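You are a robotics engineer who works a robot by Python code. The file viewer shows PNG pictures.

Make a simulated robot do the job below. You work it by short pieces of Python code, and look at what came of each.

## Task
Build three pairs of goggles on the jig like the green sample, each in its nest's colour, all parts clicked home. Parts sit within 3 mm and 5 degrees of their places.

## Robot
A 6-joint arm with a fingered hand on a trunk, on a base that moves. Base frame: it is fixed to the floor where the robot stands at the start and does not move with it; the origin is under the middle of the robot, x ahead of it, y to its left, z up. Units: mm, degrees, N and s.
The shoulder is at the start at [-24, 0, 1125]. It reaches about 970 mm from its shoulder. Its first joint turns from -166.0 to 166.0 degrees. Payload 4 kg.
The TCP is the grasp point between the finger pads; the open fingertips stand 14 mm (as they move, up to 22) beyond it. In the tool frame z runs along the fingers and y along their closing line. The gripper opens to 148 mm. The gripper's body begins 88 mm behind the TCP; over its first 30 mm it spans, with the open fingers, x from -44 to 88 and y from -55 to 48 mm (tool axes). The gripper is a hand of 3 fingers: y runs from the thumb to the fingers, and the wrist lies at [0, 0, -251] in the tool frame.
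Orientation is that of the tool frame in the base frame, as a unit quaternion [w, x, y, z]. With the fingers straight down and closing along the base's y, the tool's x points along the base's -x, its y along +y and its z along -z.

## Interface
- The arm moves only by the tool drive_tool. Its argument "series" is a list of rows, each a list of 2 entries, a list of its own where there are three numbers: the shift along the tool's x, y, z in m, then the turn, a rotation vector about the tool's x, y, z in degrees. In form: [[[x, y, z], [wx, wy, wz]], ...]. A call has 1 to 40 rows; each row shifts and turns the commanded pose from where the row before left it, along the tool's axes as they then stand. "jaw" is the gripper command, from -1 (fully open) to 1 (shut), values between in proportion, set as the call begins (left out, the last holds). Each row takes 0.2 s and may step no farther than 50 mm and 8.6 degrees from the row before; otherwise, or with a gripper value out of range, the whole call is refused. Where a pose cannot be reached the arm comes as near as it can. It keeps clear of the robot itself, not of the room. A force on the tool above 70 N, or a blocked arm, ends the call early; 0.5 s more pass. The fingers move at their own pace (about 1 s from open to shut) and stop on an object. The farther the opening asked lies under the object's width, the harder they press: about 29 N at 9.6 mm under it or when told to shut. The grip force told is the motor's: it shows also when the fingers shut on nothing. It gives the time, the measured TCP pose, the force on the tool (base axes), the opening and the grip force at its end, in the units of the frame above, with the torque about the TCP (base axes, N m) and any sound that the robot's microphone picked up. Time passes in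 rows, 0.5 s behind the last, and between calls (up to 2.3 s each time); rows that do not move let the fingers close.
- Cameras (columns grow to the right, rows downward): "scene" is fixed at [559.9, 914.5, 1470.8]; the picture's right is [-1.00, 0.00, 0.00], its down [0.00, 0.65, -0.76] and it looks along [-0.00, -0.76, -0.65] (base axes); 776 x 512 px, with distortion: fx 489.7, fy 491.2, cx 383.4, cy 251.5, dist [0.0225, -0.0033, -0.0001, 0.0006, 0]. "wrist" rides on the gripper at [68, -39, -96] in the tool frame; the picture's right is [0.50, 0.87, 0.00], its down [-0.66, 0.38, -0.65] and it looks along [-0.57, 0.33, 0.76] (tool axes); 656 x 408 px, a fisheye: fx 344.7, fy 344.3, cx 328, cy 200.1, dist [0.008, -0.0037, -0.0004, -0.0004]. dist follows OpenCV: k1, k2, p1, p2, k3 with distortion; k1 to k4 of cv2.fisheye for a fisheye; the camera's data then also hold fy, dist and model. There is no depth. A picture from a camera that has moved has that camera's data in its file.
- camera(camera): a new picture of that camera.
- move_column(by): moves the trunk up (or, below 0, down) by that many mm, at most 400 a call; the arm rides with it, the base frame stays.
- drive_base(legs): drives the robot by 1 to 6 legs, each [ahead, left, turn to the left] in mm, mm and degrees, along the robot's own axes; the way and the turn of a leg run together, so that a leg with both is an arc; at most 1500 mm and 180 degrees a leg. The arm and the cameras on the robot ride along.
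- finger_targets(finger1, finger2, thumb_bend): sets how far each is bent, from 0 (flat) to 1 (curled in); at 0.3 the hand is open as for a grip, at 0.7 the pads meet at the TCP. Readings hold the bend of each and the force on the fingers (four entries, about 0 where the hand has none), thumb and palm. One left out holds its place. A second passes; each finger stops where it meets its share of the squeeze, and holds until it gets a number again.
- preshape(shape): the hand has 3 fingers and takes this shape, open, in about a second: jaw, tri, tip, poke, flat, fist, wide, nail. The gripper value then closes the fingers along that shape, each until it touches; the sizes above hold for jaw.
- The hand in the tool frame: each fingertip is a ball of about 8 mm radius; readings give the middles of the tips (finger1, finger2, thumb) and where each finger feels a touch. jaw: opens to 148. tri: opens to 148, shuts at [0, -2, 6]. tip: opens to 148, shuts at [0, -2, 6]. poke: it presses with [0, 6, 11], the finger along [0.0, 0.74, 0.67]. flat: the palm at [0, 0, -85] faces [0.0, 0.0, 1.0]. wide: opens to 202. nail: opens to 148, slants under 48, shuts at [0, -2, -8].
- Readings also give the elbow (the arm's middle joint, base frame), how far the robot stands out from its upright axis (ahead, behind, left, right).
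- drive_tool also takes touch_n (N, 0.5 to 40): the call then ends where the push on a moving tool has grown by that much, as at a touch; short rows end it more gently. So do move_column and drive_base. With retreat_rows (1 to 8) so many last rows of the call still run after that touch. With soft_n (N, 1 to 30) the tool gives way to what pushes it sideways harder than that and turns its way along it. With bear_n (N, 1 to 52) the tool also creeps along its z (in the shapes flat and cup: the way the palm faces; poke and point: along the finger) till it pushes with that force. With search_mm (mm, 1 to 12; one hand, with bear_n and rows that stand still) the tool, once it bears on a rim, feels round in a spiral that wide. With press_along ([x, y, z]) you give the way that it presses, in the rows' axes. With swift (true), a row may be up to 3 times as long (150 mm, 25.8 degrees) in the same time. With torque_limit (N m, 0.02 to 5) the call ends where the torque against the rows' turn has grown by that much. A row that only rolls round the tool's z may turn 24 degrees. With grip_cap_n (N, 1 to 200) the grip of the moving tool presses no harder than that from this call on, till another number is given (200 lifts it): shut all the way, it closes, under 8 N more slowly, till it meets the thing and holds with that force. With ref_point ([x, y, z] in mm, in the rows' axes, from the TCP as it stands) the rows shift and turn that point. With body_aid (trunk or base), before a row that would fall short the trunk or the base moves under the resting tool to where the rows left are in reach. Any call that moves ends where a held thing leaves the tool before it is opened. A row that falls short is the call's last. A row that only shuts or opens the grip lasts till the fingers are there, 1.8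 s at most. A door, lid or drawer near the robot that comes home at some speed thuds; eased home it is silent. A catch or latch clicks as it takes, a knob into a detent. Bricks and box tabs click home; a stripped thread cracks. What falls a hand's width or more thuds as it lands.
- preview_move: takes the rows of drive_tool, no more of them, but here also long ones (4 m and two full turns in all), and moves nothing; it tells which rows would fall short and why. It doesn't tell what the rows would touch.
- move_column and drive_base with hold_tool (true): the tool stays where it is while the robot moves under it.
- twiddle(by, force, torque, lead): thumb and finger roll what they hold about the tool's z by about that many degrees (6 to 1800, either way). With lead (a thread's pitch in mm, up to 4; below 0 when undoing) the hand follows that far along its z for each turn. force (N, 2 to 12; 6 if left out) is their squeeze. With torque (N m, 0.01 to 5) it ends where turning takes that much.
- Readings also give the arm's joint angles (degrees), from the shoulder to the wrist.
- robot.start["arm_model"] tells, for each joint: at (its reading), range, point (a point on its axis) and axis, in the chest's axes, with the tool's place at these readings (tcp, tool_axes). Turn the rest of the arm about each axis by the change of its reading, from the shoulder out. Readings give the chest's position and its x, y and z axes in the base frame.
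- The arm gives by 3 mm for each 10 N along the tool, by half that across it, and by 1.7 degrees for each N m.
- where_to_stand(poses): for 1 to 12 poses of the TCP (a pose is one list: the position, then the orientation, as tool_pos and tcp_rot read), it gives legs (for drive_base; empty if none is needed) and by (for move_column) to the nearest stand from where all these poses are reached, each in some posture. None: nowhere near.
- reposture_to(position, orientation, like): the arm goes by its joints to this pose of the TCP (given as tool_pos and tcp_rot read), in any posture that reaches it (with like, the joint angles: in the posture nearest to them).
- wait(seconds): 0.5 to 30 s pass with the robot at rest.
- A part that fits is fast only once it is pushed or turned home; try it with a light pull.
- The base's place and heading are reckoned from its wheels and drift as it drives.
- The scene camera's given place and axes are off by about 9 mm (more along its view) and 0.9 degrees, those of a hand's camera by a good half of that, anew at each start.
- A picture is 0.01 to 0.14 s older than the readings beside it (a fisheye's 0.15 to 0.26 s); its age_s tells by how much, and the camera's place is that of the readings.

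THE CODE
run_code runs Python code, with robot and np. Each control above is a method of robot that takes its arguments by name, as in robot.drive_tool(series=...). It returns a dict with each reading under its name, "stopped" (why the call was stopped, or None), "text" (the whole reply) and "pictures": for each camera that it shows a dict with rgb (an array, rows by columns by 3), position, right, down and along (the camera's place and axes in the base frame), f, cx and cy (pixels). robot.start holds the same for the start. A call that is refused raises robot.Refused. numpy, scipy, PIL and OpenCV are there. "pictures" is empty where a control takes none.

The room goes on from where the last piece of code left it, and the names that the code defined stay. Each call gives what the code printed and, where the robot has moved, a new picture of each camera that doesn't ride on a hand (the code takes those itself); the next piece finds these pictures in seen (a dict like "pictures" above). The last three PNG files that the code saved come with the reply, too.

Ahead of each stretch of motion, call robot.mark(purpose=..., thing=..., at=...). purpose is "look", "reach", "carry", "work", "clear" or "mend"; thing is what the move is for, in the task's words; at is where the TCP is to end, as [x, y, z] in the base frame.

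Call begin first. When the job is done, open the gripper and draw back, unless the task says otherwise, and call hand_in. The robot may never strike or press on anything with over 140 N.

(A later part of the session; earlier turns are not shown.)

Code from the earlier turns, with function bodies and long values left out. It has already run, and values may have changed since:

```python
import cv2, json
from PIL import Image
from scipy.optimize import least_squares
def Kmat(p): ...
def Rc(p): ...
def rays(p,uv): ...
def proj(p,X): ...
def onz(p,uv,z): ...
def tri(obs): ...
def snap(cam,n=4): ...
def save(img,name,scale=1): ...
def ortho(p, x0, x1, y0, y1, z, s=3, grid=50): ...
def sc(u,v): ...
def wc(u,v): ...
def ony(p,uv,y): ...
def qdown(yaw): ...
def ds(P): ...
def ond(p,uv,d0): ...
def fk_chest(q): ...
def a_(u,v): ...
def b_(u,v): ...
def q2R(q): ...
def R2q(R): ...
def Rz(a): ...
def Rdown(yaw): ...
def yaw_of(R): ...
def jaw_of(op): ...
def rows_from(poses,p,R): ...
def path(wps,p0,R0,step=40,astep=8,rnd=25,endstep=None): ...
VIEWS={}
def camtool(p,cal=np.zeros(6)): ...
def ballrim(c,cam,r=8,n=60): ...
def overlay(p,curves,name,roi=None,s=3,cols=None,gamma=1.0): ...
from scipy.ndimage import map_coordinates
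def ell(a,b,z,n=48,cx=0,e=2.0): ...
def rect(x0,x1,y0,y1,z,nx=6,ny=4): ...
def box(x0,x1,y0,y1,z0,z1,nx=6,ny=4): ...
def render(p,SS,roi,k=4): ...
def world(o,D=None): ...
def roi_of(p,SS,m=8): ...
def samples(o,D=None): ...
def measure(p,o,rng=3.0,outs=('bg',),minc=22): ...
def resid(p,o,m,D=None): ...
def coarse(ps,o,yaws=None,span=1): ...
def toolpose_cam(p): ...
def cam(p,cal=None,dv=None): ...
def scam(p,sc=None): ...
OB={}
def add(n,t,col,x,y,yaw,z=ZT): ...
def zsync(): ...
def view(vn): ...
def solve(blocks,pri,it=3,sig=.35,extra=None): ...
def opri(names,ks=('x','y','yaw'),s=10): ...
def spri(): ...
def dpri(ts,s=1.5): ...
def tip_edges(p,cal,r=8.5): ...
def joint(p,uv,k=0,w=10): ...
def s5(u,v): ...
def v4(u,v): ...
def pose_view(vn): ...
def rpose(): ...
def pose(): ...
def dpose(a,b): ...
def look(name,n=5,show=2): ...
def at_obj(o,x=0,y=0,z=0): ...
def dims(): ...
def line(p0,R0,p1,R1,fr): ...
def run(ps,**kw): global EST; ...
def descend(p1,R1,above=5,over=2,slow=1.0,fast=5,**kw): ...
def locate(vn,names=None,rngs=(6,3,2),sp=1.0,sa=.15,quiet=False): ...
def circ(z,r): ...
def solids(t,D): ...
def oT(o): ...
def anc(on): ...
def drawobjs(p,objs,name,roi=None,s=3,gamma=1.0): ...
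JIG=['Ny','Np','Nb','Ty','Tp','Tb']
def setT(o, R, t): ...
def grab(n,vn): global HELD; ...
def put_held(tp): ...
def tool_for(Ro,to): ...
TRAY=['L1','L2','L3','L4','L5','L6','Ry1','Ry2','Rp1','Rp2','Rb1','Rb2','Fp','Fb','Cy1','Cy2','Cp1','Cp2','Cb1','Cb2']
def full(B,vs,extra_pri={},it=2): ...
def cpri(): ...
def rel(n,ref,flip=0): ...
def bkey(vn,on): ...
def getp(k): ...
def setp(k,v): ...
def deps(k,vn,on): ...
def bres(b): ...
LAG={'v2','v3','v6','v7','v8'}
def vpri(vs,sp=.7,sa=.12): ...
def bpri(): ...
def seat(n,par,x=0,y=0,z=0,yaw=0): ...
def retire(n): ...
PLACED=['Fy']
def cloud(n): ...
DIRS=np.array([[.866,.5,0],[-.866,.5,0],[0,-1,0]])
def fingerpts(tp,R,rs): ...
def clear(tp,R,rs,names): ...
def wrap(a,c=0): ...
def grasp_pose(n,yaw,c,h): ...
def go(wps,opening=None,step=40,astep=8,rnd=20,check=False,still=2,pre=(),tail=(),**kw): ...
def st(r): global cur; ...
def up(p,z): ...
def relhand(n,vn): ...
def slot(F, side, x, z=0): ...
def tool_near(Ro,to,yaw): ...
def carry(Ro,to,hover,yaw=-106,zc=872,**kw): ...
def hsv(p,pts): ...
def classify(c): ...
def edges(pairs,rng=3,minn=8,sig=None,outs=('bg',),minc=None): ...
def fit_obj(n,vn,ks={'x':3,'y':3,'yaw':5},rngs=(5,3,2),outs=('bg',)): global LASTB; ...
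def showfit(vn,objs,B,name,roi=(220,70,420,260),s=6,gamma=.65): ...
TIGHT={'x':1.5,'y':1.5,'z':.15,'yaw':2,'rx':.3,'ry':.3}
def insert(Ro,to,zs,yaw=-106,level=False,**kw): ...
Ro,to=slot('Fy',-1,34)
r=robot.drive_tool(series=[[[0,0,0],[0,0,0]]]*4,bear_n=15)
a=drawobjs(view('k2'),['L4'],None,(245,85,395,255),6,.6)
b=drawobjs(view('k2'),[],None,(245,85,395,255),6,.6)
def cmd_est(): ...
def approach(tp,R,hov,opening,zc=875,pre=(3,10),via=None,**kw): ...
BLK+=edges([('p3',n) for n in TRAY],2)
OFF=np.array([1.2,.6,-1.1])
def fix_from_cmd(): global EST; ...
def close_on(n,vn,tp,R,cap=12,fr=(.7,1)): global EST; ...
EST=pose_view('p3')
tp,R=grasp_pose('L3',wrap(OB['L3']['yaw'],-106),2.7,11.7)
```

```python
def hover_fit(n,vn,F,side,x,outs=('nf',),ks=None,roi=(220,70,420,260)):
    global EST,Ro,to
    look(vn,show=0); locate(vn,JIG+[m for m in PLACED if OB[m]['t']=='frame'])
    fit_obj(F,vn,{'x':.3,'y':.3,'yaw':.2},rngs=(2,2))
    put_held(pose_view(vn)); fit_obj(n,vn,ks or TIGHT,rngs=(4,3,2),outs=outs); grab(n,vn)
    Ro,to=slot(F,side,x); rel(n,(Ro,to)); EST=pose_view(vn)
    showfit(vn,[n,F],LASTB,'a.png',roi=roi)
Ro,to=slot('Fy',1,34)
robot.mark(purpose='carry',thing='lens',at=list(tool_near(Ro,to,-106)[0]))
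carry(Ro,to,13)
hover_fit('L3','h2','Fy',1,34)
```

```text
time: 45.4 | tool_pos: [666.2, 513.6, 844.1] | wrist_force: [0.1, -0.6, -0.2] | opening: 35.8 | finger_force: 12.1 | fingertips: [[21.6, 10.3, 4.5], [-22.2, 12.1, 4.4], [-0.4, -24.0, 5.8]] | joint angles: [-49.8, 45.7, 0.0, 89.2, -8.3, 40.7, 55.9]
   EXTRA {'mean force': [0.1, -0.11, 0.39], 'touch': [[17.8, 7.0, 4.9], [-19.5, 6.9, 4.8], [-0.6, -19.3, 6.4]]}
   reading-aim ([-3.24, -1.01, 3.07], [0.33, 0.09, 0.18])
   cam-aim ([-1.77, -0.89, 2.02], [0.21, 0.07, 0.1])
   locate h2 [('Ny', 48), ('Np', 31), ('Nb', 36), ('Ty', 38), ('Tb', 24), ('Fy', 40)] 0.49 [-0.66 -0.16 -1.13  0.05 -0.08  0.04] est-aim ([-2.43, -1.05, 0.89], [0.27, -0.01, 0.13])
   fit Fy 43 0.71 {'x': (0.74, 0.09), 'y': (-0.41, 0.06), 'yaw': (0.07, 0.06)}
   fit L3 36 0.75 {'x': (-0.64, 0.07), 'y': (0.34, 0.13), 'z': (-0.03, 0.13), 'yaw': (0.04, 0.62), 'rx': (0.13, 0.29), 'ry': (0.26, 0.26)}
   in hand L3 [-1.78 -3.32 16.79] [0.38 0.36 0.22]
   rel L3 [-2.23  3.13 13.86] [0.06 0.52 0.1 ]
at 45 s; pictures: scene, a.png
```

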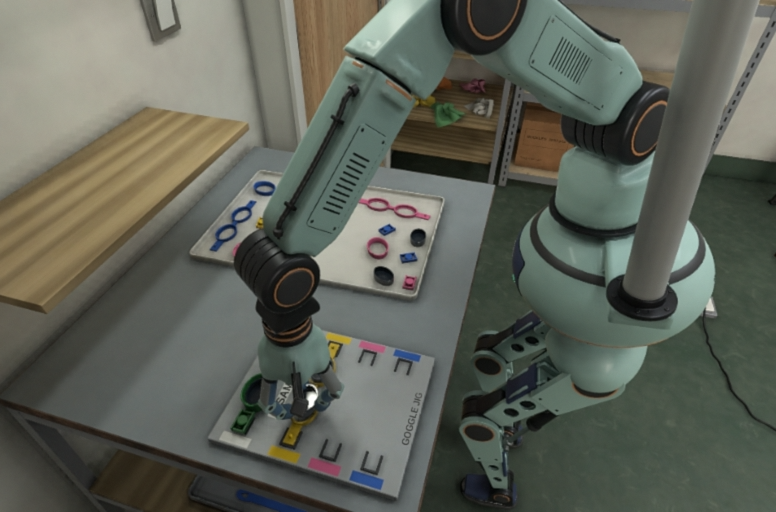

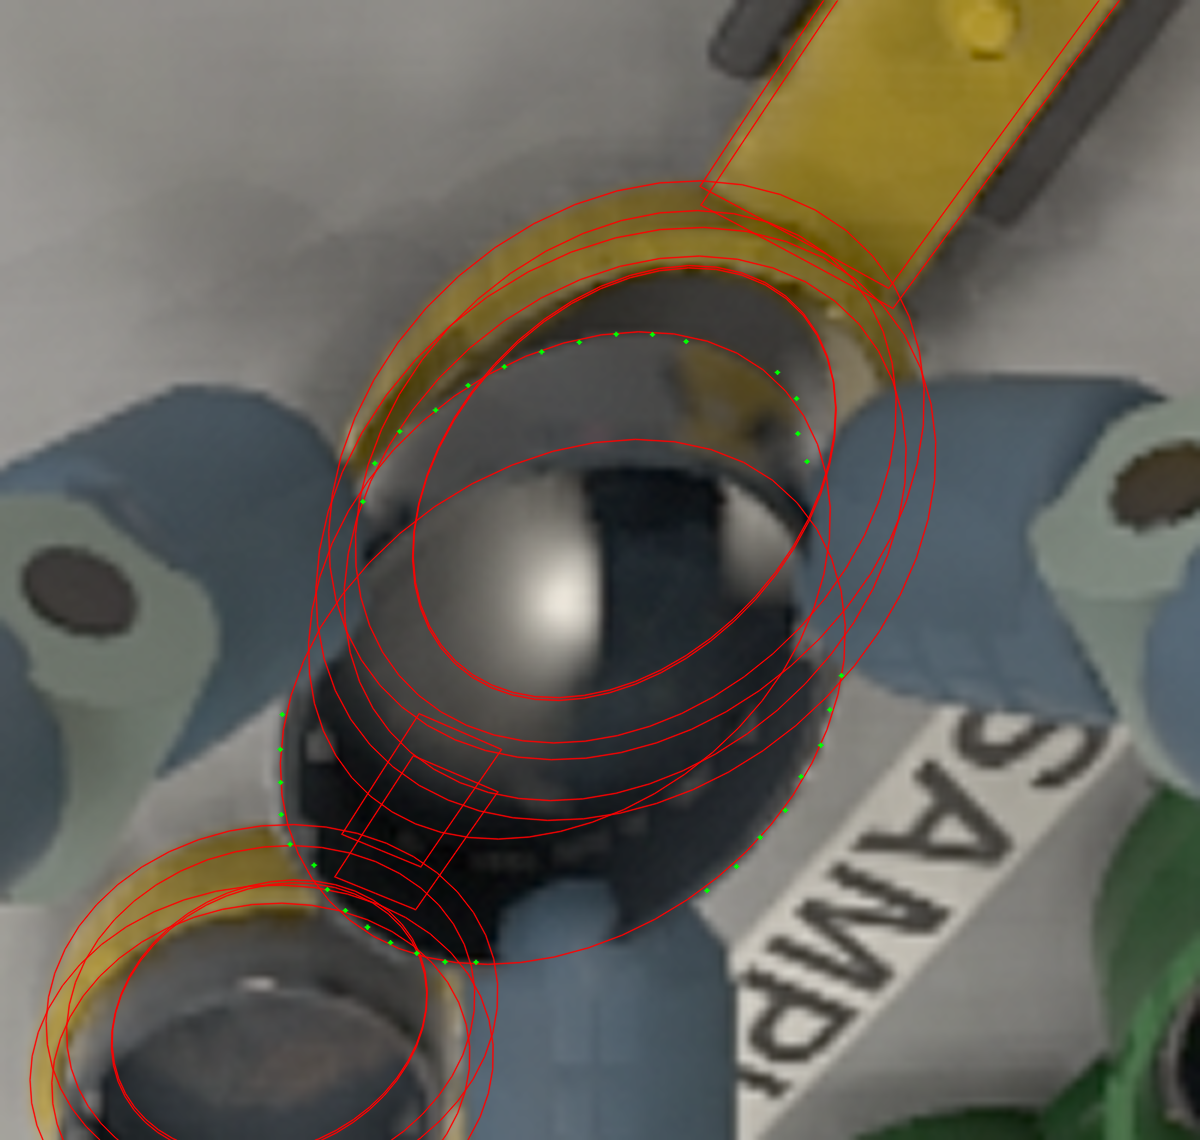

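```python
OCC=[]
_measure=measure if '_measure' not in globals() else _measure
def measure(p,o,rng=3.0,outs=('bg',),minc=22):
    m=_measure(p,o,rng,outs,minc)
    if m is None: return None
    keep=np.ones(len(m),bool); A,B=samples(o); i=m[:,0].astype(int); X=(A[i]+B[i])/2; u=proj(p,X)
    for n in OCC:
        q=OB[n]
        if q is o or q['t'] in('frame',) and o['t']!='nest' and o['t']!='labels': continue
        if o['t'] not in('frame','nest','labels') and np.linalg.norm(oT(q)[1]-p['position'])>np.linalg.norm(oT(o)[1]-p['position']): continue
        SS=world(q); roi=roi_of(p,SS)
        if roi is None or ((oT(q)[1]-p['position'])@Rc(p))[2]<20: continue
        M=render(p,SS,roi,1)
        if q['t']!='frame':
            pts=cv2.findNonZero(M)
            if pts is None: continue
            cv2.fillConvexPoly(M,cv2.convexHull(pts),1)
        M=cv2.dilate(M,np.ones((5,5),np.uint8)); x=u-roi[:2]
        keep&=map_coordinates(M,[x[:,1],x[:,0]],order=0,cval=0)==0
        if o['t']=='frame' and q['t']=='lens':
            # the inner edges of a rim that has a lens in or over it
            Rf,tf=oT(o); c=Rf.T@(oT(q)[1]-tf); L=(X-tf)@Rf
            if abs(abs(c[0])-34)<10 and abs(c[1])<10: keep&=~((((L[:,0]-np.sign(c[0])*34)/26.3)**2+(L[:,1]/19.4)**2)<1)
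    return m[keep] if keep.any() else None
def hover_fit(n,vn,F,side,x,outs=('nf',),ks=None,roi=(220,70,420,260),new=True):
    global EST,Ro,to,OCC
    if new: look(vn,show=0)
    put_held(pose_view(vn)); OCC=PLACED+[n]
    locate(vn,JIG+[m for m in PLACED if OB[m]['t']=='frame']); put_held(pose_view(vn))
    fit_obj(F,vn,{'x':.15,'y':.15,'yaw':.1},rngs=(2,2)); BF=LASTB
    fit_obj(n,vn,ks or TIGHT,rngs=(4,3,2),outs=outs); grab(n,vn)
    Ro,to=slot(F,side,x); rel(n,(Ro,to)); EST=pose_view(vn); OCC=list(PLACED)
    showfit(vn,[n,F],LASTB+BF,'a.png',roi=roi)
seat('Fy','Ny',-.2,.25,0,-.15)
hover_fit('L3','h2','Fy',1,34,new=False,roi=(200,10,450,290)); print(OB['Fy'])
```

```text
locate h2 [('Ny', 45), ('Np', 32), ('Nb', 36), ('Ty', 38), ('Tb', 24), ('Fy', 35)] 0.46 [-0.66 -0.17 -1.12  0.06 -0.08  0.04] est-aim ([-2.43, -1.06, 0.9], [0.27, -0.01, 0.14])
   fit Fy 33 0.68 {'x': (0.31, 0.1), 'y': (-0.28, 0.06), 'yaw': (-0.02, 0.06)}
   fit L3 35 0.71 {'x': (-0.02, 0.07), 'y': (-0.05, 0.13), 'z': (-0.0, 0.13), 'yaw': (0.29, 0.62), 'rx': (0.09, 0.29), 'ry': (0.24, 0.26)}
   in hand L3 [-1.83 -3.32 16.79] [0.48 0.6  0.51]
   rel L3 [-1.86  3.02 13.86] [0.15 0.76 0.4 ]
{'t': 'frame', 'col': 'yellow', 'x': np.float64(0.11028252921925269), 'y': np.float64(-0.02653882782436677), 'z': 0, 'yaw': np.float64(-0.1668224346368743), 'par': 'Ny'}
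at 45 s; pictures: a.png
```

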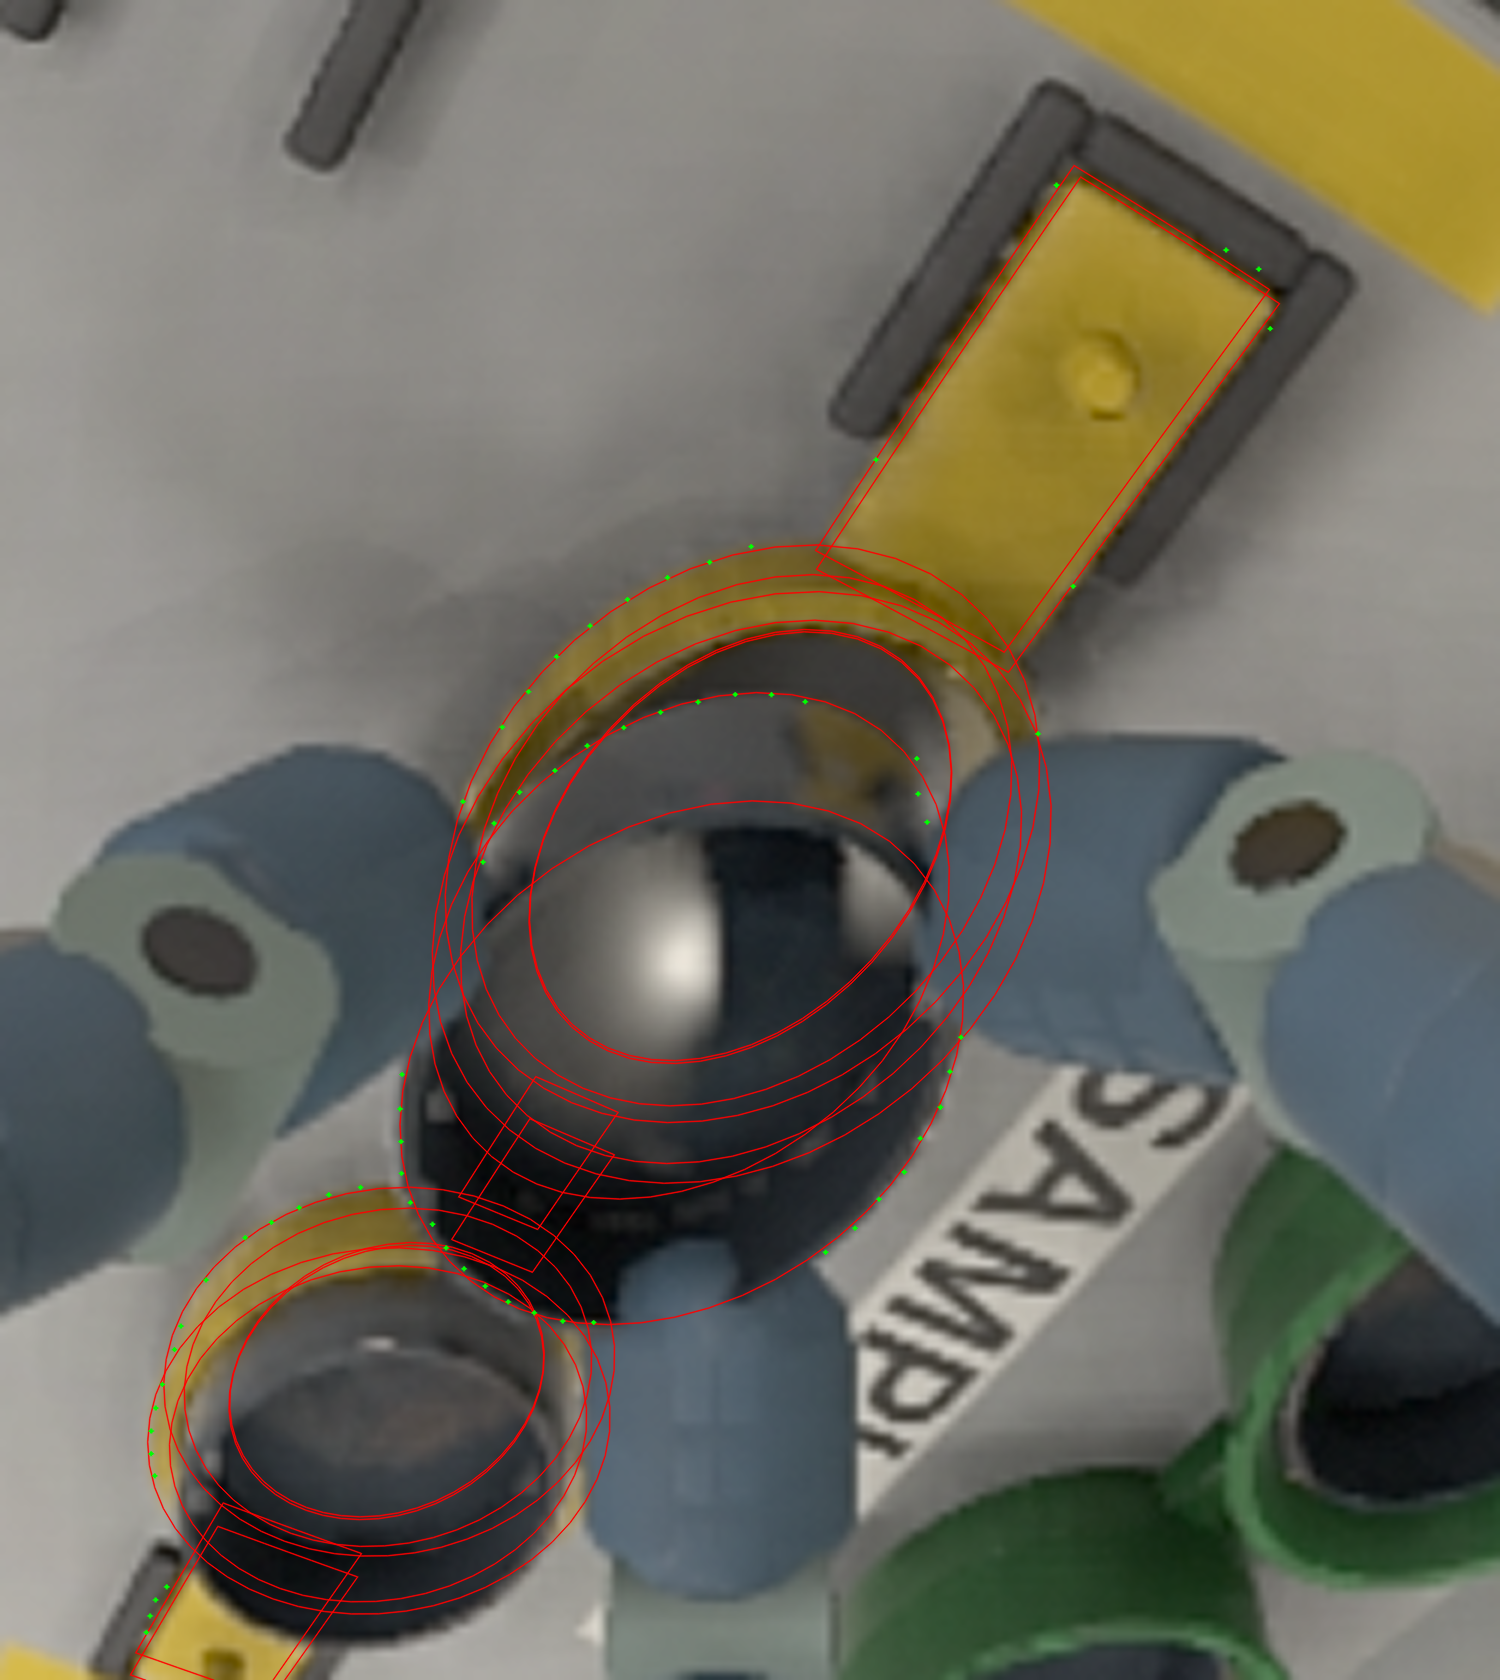

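```python
insert(Ro,to,(12,10,8.6,7.4,6.3,5.2,4.2,3.4,3.4,3.4),touch_n=6)
hover_fit('L3','i2','Fy',1,34)
```

```text
time: 47.6 | tool_pos: [669.2, 514.9, 834.2] | wrist_force: [0.8, 0.2, 2.6] | opening: 35.8 | finger_force: 11.9 | fingertips: [[21.6, 10.3, 4.5], [-21.6, 11.8, 4.9], [0.6, -26.0, 6.8]] | joint angles: [-49.8, 46.9, 0.0, 88.6, -9.2, 39.9, 56.9]
   EXTRA {'mean force': [0.19, 0.18, 2.06], 'touch': [[17.7, 6.7, 7.1], [-18.6, 7.0, 6.0], [-0.9, -21.9, 5.9]]}
   reading-aim ([-1.17, 0.38, 2.72], [-0.07, 0.09, 0.12])
   cam-aim ([-0.04, -0.8, 2.33], [-0.02, 0.06, 0.2])
   locate i2 [('Ny', 42), ('Np', 15), ('Nb', 35), ('Ty', 38), ('Tb', 22), ('Fy', 46)] 0.47 [-0.04  0.51 -1.07  0.05 -0.1  -0.06] est-aim ([-0.08, -0.29, 1.26], [0.03, -0.04, 0.14])
   fit Fy 43 0.62 {'x': (0.21, 0.06), 'y': (0.05, 0.05), 'yaw': (-0.12, 0.05)}
   fit L3 29 0.75 {'x': (-0.27, 0.07), 'y': (0.39, 0.14), 'z': (0.16, 0.13), 'yaw': (-0.41, 0.65), 'rx': (0.14, 0.29), 'ry': (-0.16, 0.27)}
   in hand L3 [-1.54 -3.7  16.63] [0.61 0.44 0.1 ]
   rel L3 [-0.21  0.37  4.82] [ 0.64  0.47 -0.15]
at 48 s; pictures: scene, a.png
```

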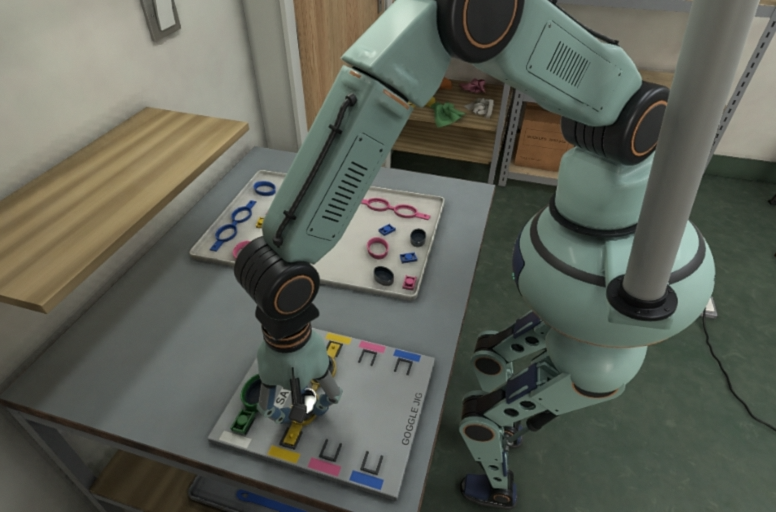

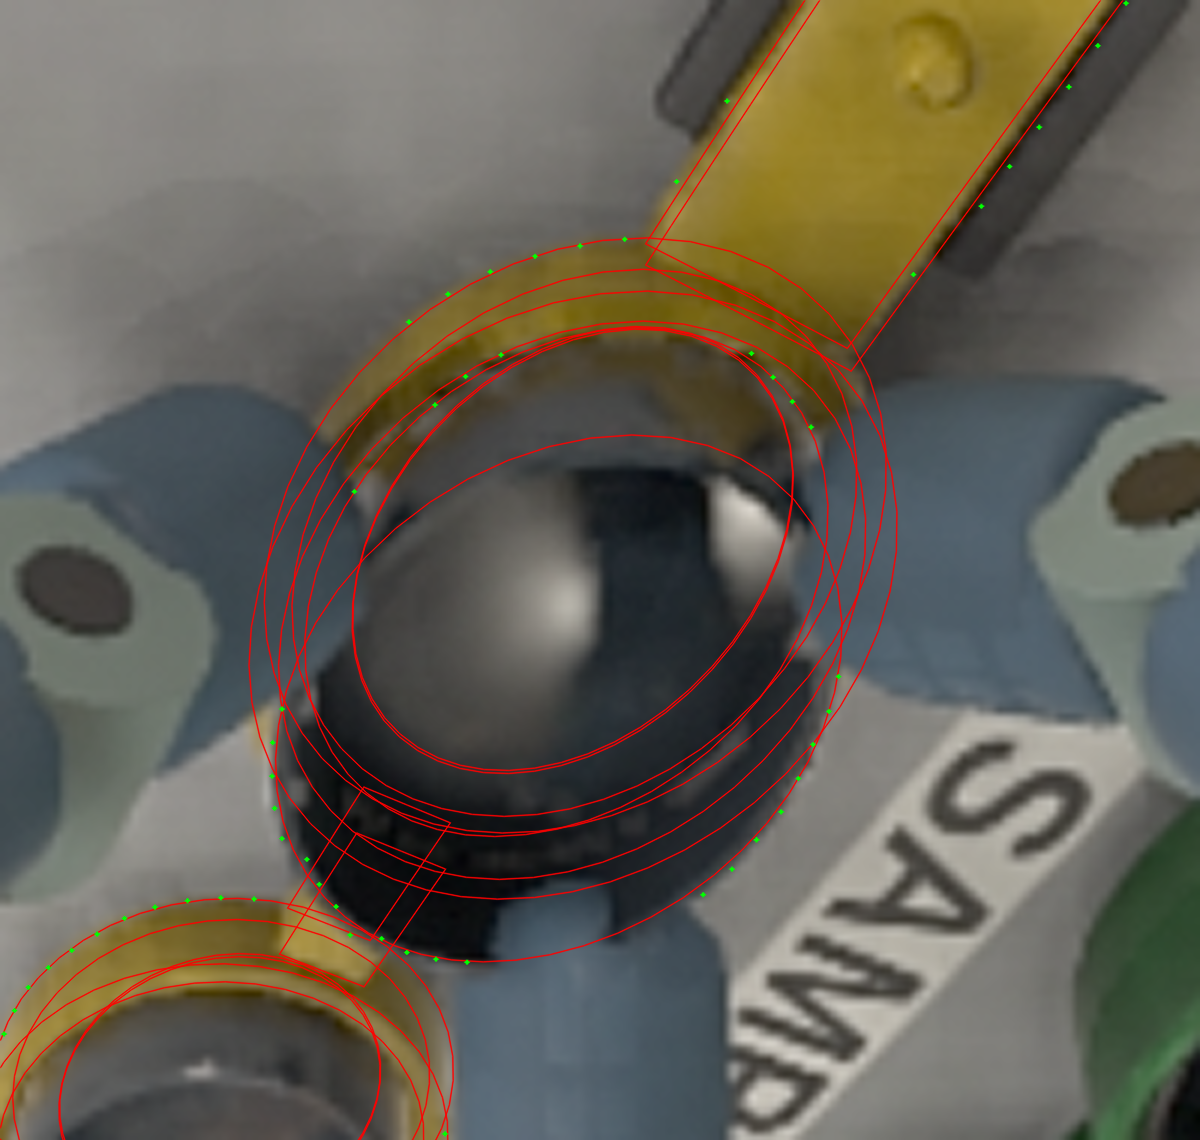

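```python
def bear(N,n=4,**kw):
    global EST
    r=robot.drive_tool(series=[[[0,0,0],[0,0,0]]]*n,bear_n=N,**kw); st(r); EST=(cmd_est()+OFF,EST[1]); return r
def release_press(to,top,op_rel,op_press,c=2.6,N=15,yaw=-106.2,thing='lens',n=6):
    p0,R0=EST; Rp=Rdown(yaw); pc=up(to+Rp[:,1]*c,to[2]+top+14.3+2.5)
    robot.mark(purpose='work',thing=thing,at=list(pc-[0,0,5]))
    dz=pc[2]-p0[2]
    run([(p0+[0,0,.5],R0),(p0+[0,0,dz*.45],R0),(pc,Rp)],jaw=jaw_of(op_rel))
    return bear(N,n,jaw=jaw_of(op_press))
fix_from_cmd(); print(EST[0],pose_view('i2')[0])
EST=(pose_view('i2')[0]-[0,0,.8],EST[1])
release_press(to,15.9,44,17)
look('k3',show=0); OCC=PLACED; locate('k3',JIG+['Fy']); print(pose_view('k3')[0]-to)
drawobjs(view('k3'),[],'a.png',(200,60,450,290),5,.6);
```

```text
[671.0617184  515.37187733 832.9654275 ] [670.291375   514.23322856 832.73738086]
time: 49.0 | tool_pos: [668.0, 515.2, 844.7] | wrist_force: [0.5, 1.1, -0.3] | opening: 42.8 | finger_force: 0.0 | fingertips: [[26.0, 14.2, 5.5], [-26.4, 13.4, 5.6], [0.6, -30.1, 5.8]] | joint angles: [-50.0, 45.5, 0.0, 89.2, -9.1, 40.8, 56.4]
   reading-aim ([-1.22, 1.99, 0.72], [-0.07, 0.09, -0.15])
time: 51.3 | tool_pos: [669.8, 515.0, 833.3] | wrist_force: [-1.9, -1.9, 16.0] | opening: 14.8 | finger_force: 0.0 | fingertips: [[7.6, 2.5, 2.0], [-8.5, 2.8, 2.9], [0.1, -9.4, 2.7]] | joint angles: [-49.8, 47.0, 0.0, 88.7, -9.3, 39.7, 56.5]
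   EXTRA {'mean force': [-0.8, -0.92, 11.14], 'touch': [[13.4, 9.2, 4.8], [-13.2, 8.7, 5.2], [0.8, -18.3, 5.6]], 'heard': 'snap'}
   cam-aim ([-1.74, -1.02, 7.67], [0.08, -0.13, -0.16])
   locate k3 [('Ny', 44), ('Np', 18), ('Nb', 35), ('Ty', 35), ('Tb', 24), ('Fy', 41)] 0.49 [ 1.12 -0.27 -1.59 -0.02 -0.08  0.06] est-aim ([-0.62, -1.29, 6.08], [0.05, -0.2, -0.1])
[ 2.55955901 -0.08876247 20.56433681]
at 51 s; pictures: scene, a.png
```

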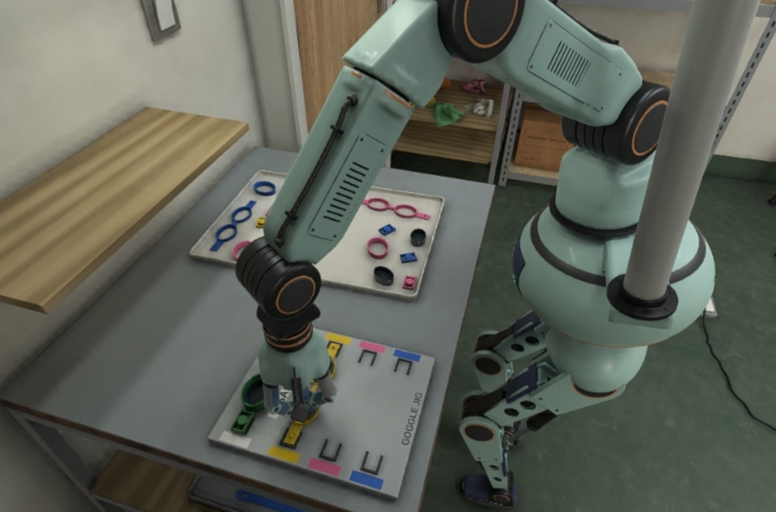

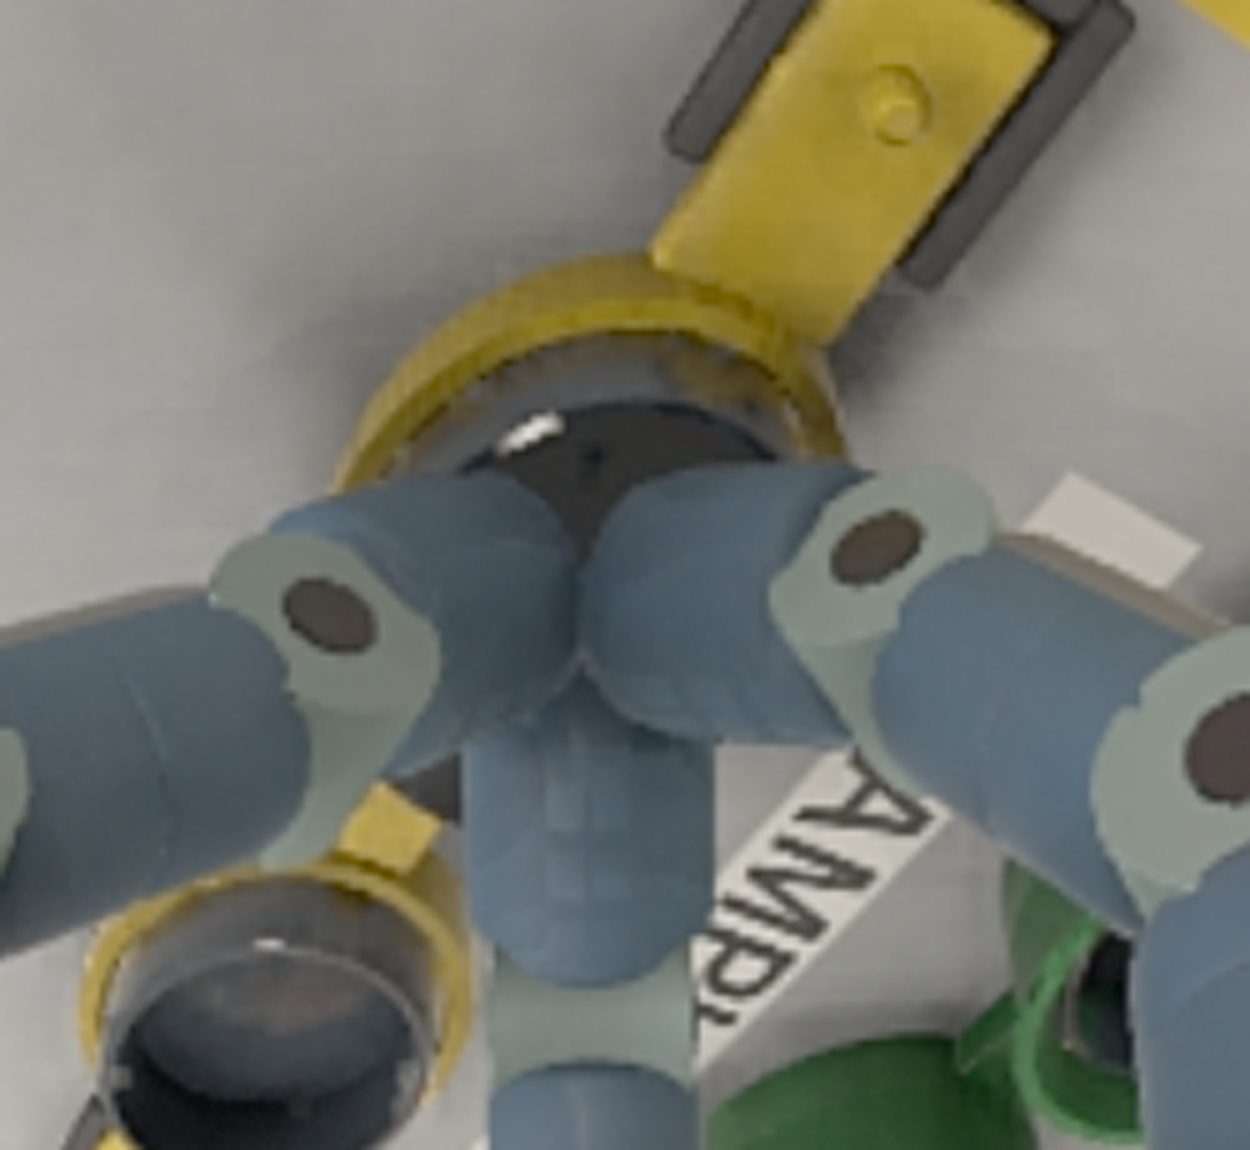

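```python
seat('L3','Fy',34,0,1.4,0); PLACED.append('L3')
tp,R=grasp_pose('Ry1',wrap(OB['Ry1']['yaw'],-106),2.8,10.0)
robot.mark(purpose='reach',thing='yellow seal ring',at=list(tp))
p0,R0=EST
run([(p0+[0,0,z],R0) for z in (5,14,28)],jaw=jaw_of(2))
OCC=[]
approach(tp,R,10,58,pre=(8,))
look('p5'); locate('p5',TRAY); relhand('Ry1','p5')
print('cmd',cmd_est(),'vision',pose_view('p5')[0])
```

```text
time: 52.4 | tool_pos: [667.2, 515.4, 853.7] | wrist_force: [-0.6, 0.6, 0.2] | opening: 0.1 | finger_force: 11.6 | fingertips: [[7.5, 4.6, 5.9], [-6.1, 4.6, 5.6], [0.6, -6.5, 6.1]] | joint angles: [-50.2, 44.6, 0.0, 89.1, -8.9, 41.8, 56.4]
   reading-aim ([-2.71, 0.27, -0.07], [-0.23, 0.11, -0.06])
time: 57.5 | tool_pos: [707.3, 143.4, 868.2] | wrist_force: [0.5, -0.2, 0.3] | opening: 57.9 | finger_force: 0.1 | fingertips: [[31.9, 17.8, 5.4], [-32.6, 17.4, 6.1], [-0.3, -36.6, 5.6]] | joint angles: [-9.6, 35.0, 0.0, 101.4, -0.6, 36.5, 172.8]
   EXTRA {'out of reach, approached as far as the arm can': 'row 23 (row 23: joint 6 at its end (1 is at the shoulder); short by 6.0 mm and 5.0 degrees)'}
   reading-aim ([-5.8, 32.22, 39.2], [0.9, -0.04, 15.87])
   cam-aim ([-6.52, 31.15, 38.04], [0.93, 0.11, 15.75])
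   locate p5 [('L1', 53), ('L2', 47), ('L5', 8), ('Ry1', 66), ('Rp1', 24), ('Rp2', 82), ('Fp', 113), ('Cp2', 19)] 0.49 [ 2.03 -1.53  0.55 -0.   -0.04 -0.18] est-aim ([-4.49, 29.62, 38.59], [0.92, 0.07, 15.58])
   obj in tool Ry1 [31.41 -7.22 64.08] -15.58
cmd [707.87902798 141.90614578 868.69473497] vision [708.60922025 140.79377217 867.58424912]
at 57 s; pictures: scene, p5.png
```

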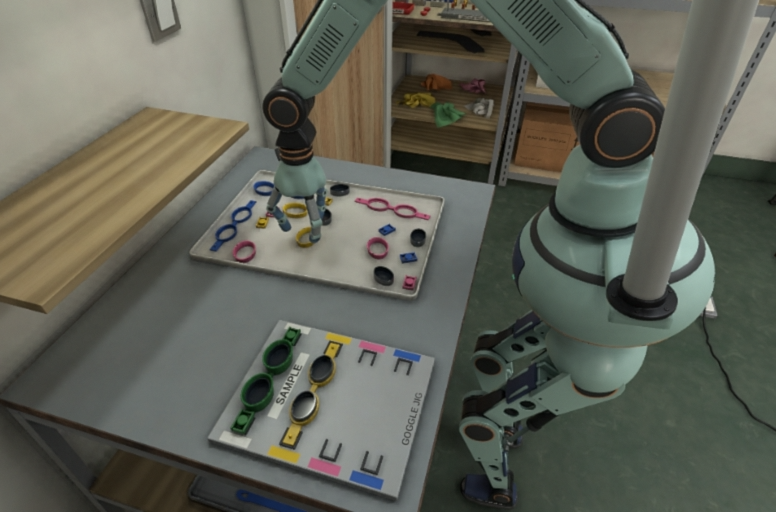

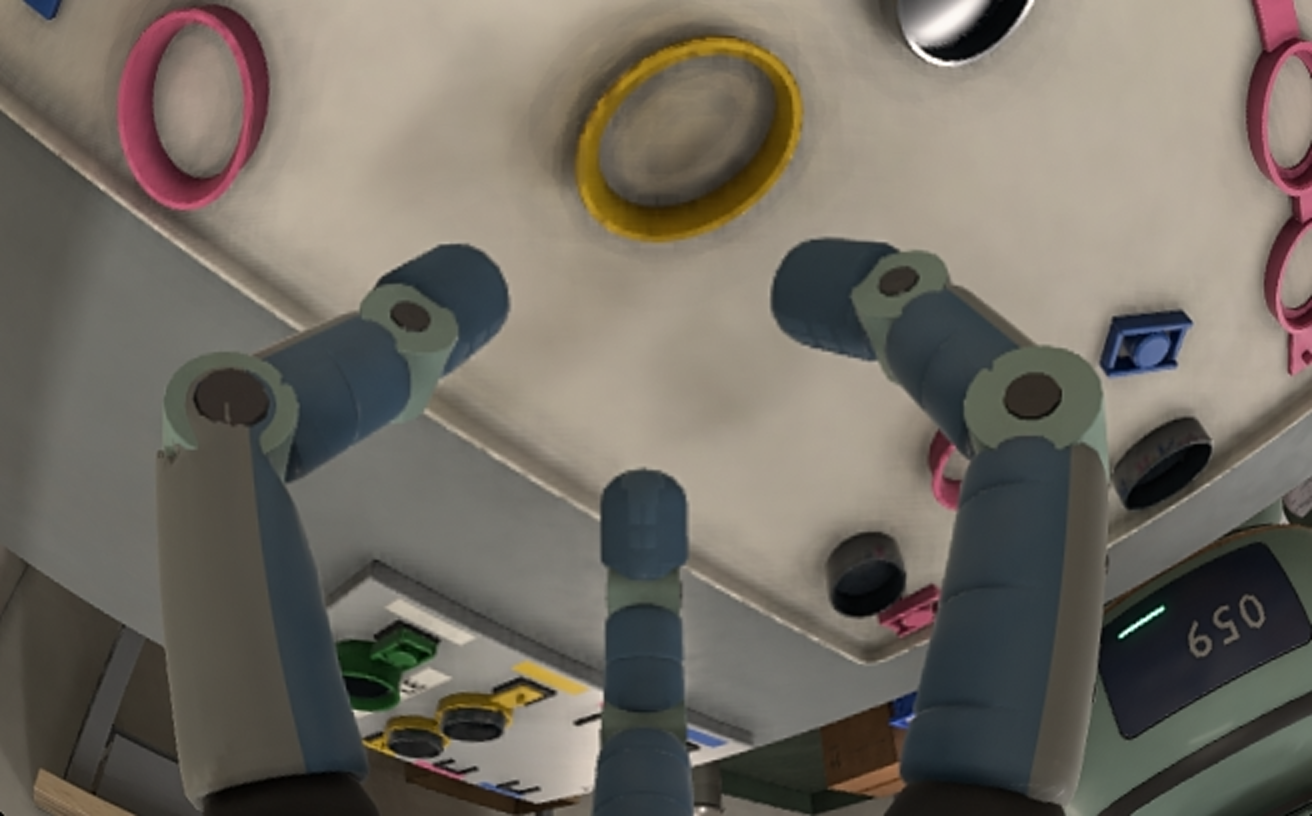

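```python
_run=run if '_run' not in globals() else _run
def run(ps,**kw):
    t=robot.preview_move(series=rows_from(ps,*EST))['text'].split('\n')[0]
    if not t.startswith('every row'): raise RuntimeError(t)
    return _run(ps,**kw)
def near180(a,c): return (a-c+90)%180-90+c
def ell_grasp(n,yaw,a,b,h,x0=0,rb=8):
    o=OB[n]; R=Rdown(yaw); Ro,to=oT(o); D=(DIRS@R.T@Ro)[:,:2]
    f=lambda x:[np.hypot(*((x[:2]+d*x[2])/[a+rb,b+rb]))-1 for d in D]
    x=least_squares(f,[0,0,30.]).x
    return to+Ro@np.array([x0+x[0],x[1],h+6]),R,x[2]
BLK+=edges([('p5',n) for n in TRAY],2)
EST=pose_view('p5'); fit_obj('Ry1','p5')
tp,R,r_=ell_grasp('Ry1',-264,27.7,20.8,10); print(tp,r_,clear(tp,R,37,[m for m in TRAY if m!='Ry1']+['wall']))
robot.mark(purpose='reach',thing='yellow seal ring',at=list(tp))
go([(tp+[0,0,30],R),(tp+[0,0,12],R)],tail=(-4,-5),rnd=10)
look('p6'); locate('p6',TRAY); relhand('Ry1','p6'); print(R.T@(oT(OB['Ry1'])[1]-tp))
```

```text
fit Ry1 66 0.41 {'x': (0.01, 0.05), 'y': (-0.06, 0.05), 'yaw': (-0.2, 0.39)}
[713.64616229 107.02764871 818.99694833] 31.49241229703543 [(-0.6, 'L5'), (65.4, 'L5'), (51.7, 'Rp2')]
time: 58.9 | tool_pos: [713.9, 108.9, 826.9] | wrist_force: [0.1, 0.7, -0.5] | opening: 57.9 | finger_force: 0.0 | fingertips: [[31.9, 17.8, 5.4], [-32.6, 17.4, 6.1], [-0.3, -36.6, 5.6]] | joint angles: [-6.2, 40.7, 0.0, 98.7, -1.3, 33.1, 164.6]
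   EXTRA {'mean force': [-0.16, -0.16, 0.14]}
   reading-aim ([0.25, 1.87, 0.9], [0.09, -0.08, 0.0])
   cam-aim ([-0.67, 1.04, 1.59], [0.12, -0.07, -0.05])
   locate p6 [('L1', 26), ('L2', 43), ('L5', 35), ('Ry1', 70), ('Rp1', 42), ('Rp2', 84), ('Fp', 120), ('Cp2', 26)] 0.47 [ 2.12 -1.25 -1.8  -0.11  0.05 -0.16] est-aim ([1.45, -0.21, -0.22], [0.01, -0.02, -0.21])
   obj in tool Ry1 [-3.46 -1.06 22.78] -21.21
[-3.10648025 -2.50153484 16.        ]
at 59 s; pictures: scene, p6.png
```

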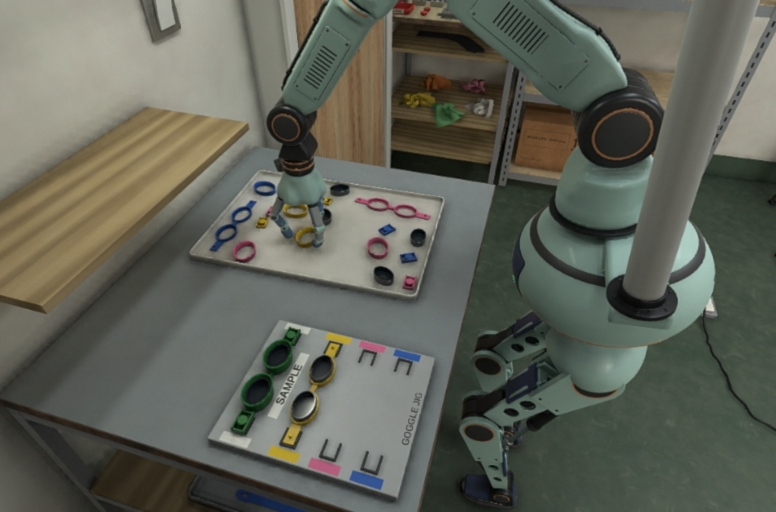

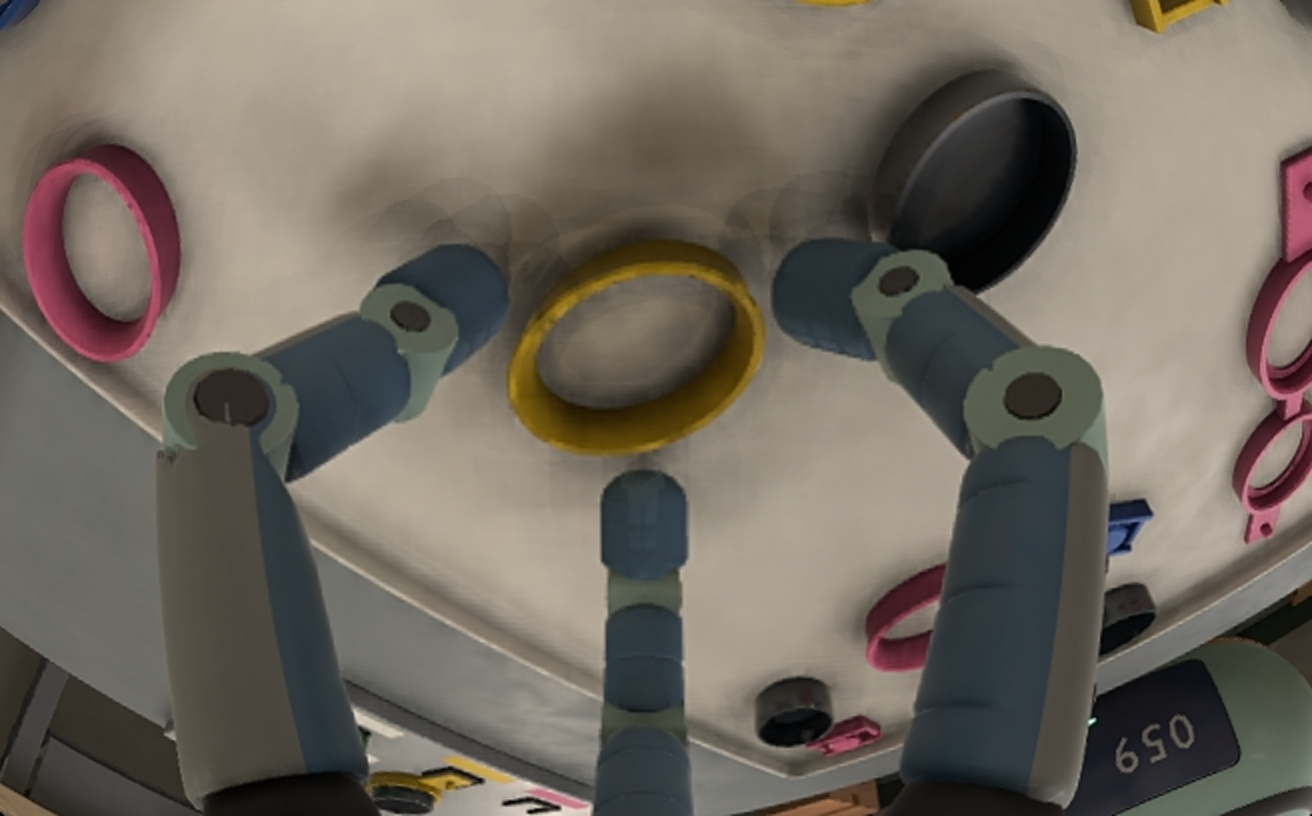

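```python
BLK+=edges([('p6',n) for n in TRAY],2)
def refine():
    global EST
    vs=sorted({b[0] for b in BLK if VIEWS[b[0]]['model']=='fisheye'})
    sd=full(BLK,vs,{('d','frame','hl'):(1,.2),**bpri()})
    print(np.round(np.mean([VIEWS[v]['dv'] for v in vs if v not in LAG],0),2),np.round(np.std([VIEWS[v]['dv'] for v in vs if v not in LAG],0),2))
refine(); dims(); print(OB['J'])
EST=pose_view('p6')
tp,R,r_=ell_grasp('Ry1',-264,27.7,20.8,10); print(clear(tp,R,34.5,[m for m in TRAY if m!='Ry1']+['wall']))
def close_on(n,vn,tp,R,cap=12,fr=(.7,1),**kw):
    global EST
    run(line(*EST,tp,R,fr),**kw)
    run([EST,EST],jaw=1,grip_cap_n=cap)
    look(vn,show=0); locate(vn,[m for m in TRAY if m!=n]); retire(n)
    fit_obj(n,vn,outs=('nf',) if OB[n]['t']=='lens' else ('bg',)); grab(n,vn); EST=pose_view(vn)
    showfit(vn,[n],LASTB,'a.png')
close_on('Ry1','p7',tp,R,jaw=jaw_of(53))
```

```text
148 0.312 {'tray': np.float64(803.79), 'jig': np.float64(812.18)} [ 7.66 -1.22 -3.95 -0.26 -0.02  0.1 ] [-1.379e+01 -4.810e+00 -3.800e+00  2.000e-01  1.000e-02  4.900e-01]
[ 0.06  0.06 -0.06 -0.   -0.01 -0.  ] [0.89 0.28 0.99 0.05 0.04 0.06]
lens {'a0': 23.59, 'b0': 16.5, 'a1': 23.57, 'b1': 16.56, 'h': 13.24, 'e': 1.99}
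ring {'a0': 27.59, 'b0': 20.6, 'a1': 29.16, 'b1': 22.09, 'h': 12.8, 'lip': 1.04, 'w0': 2.78, 'w1': 2.44, 'e': 2.01}
frame {'c': 33.97, 'a': 27.41, 'b': 20.46, 'h': 7.44, 'w': 2.35, 'wl': 6.63, 'hl': 0.25, 'L': 90.82, 'tw': 7.73, 'th': 3.07, 'bw': 3.79, 'bh': 5.25, 'e': 2.01}
clip {'l': 15.62, 'w': 10.53, 'h': 6.13, 'r': 9.72, 'hk': 7.73}
none {}
nest {'ux': 91.26, 'l': 23.24, 'w': 8.33, 'k': 4.05, 'h': 2.06}
labels {'lx': 104.99, 'w': 6.97, 'l': 21.59}
{'t': 'none', 'col': '', 'x': np.float64(599.0505058544957), 'y': np.float64(498.6246027921368), 'z': np.float64(812.1816667758638), 'yaw': np.float64(73.52020099500281), 'on': 'jig'}
[(1.4, 'L5'), (63.5, 'L5'), (53.5, 'Rp2')]
time: 59.8 | tool_pos: [711.9, 108.8, 820.5] | wrist_force: [0.3, -0.3, 0.8] | opening: 52.4 | finger_force: 0.0 | fingertips: [[28.9, 16.3, 5.5], [-28.6, 16.9, 5.8], [-0.1, -33.8, 6.1]] | joint angles: [-6.1, 41.4, 0.0, 98.9, -1.3, 32.1, 164.0]
   reading-aim ([-0.01, 1.41, 0.71], [0.09, -0.08, 0.49])
time: 60.9 | tool_pos: [711.8, 108.7, 820.6] | wrist_force: [0.1, 0.1, 0.1] | opening: 41.9 | finger_force: 11.9 | fingertips: [[22.9, 13.3, 5.2], [-23.7, 14.7, 4.9], [0.2, -27.7, 5.2]] | joint angles: [-6.1, 41.4, 0.0, 98.9, -1.3, 32.2, 164.0]
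   EXTRA {'mean force': [-0.03, -0.1, -0.13], 'touch': [[19.8, 10.3, 4.6], [-21.4, 10.1, 3.9], [-1.0, -23.4, 3.3]]}
   reading-aim ([-0.11, 1.31, 0.81], [0.09, -0.08, 0.49])
   cam-aim ([-0.94, 0.86, -0.54], [0.14, -0.13, 0.5])
   locate p7 [('L1', 34), ('L2', 42), ('L5', 40), ('Rp1', 31), ('Rp2', 75), ('Fp', 112), ('Cy1', 8), ('Cp2', 22)] 0.39 [ 0.73 -0.52 -0.09 -0.11  0.07 -0.14] est-aim ([-0.21, 0.33, -0.64], [0.02, -0.05, 0.35])
   fit Ry1 27 0.98 {'x': (-1.57, 0.12), 'y': (3.3, 0.14), 'yaw': (-1.21, 1.18)}
   in hand Ry1 [-6.2  -1.48 15.37] [  0.04   0.04 -23.16]
at 61 s; pictures: scene, a.png
```

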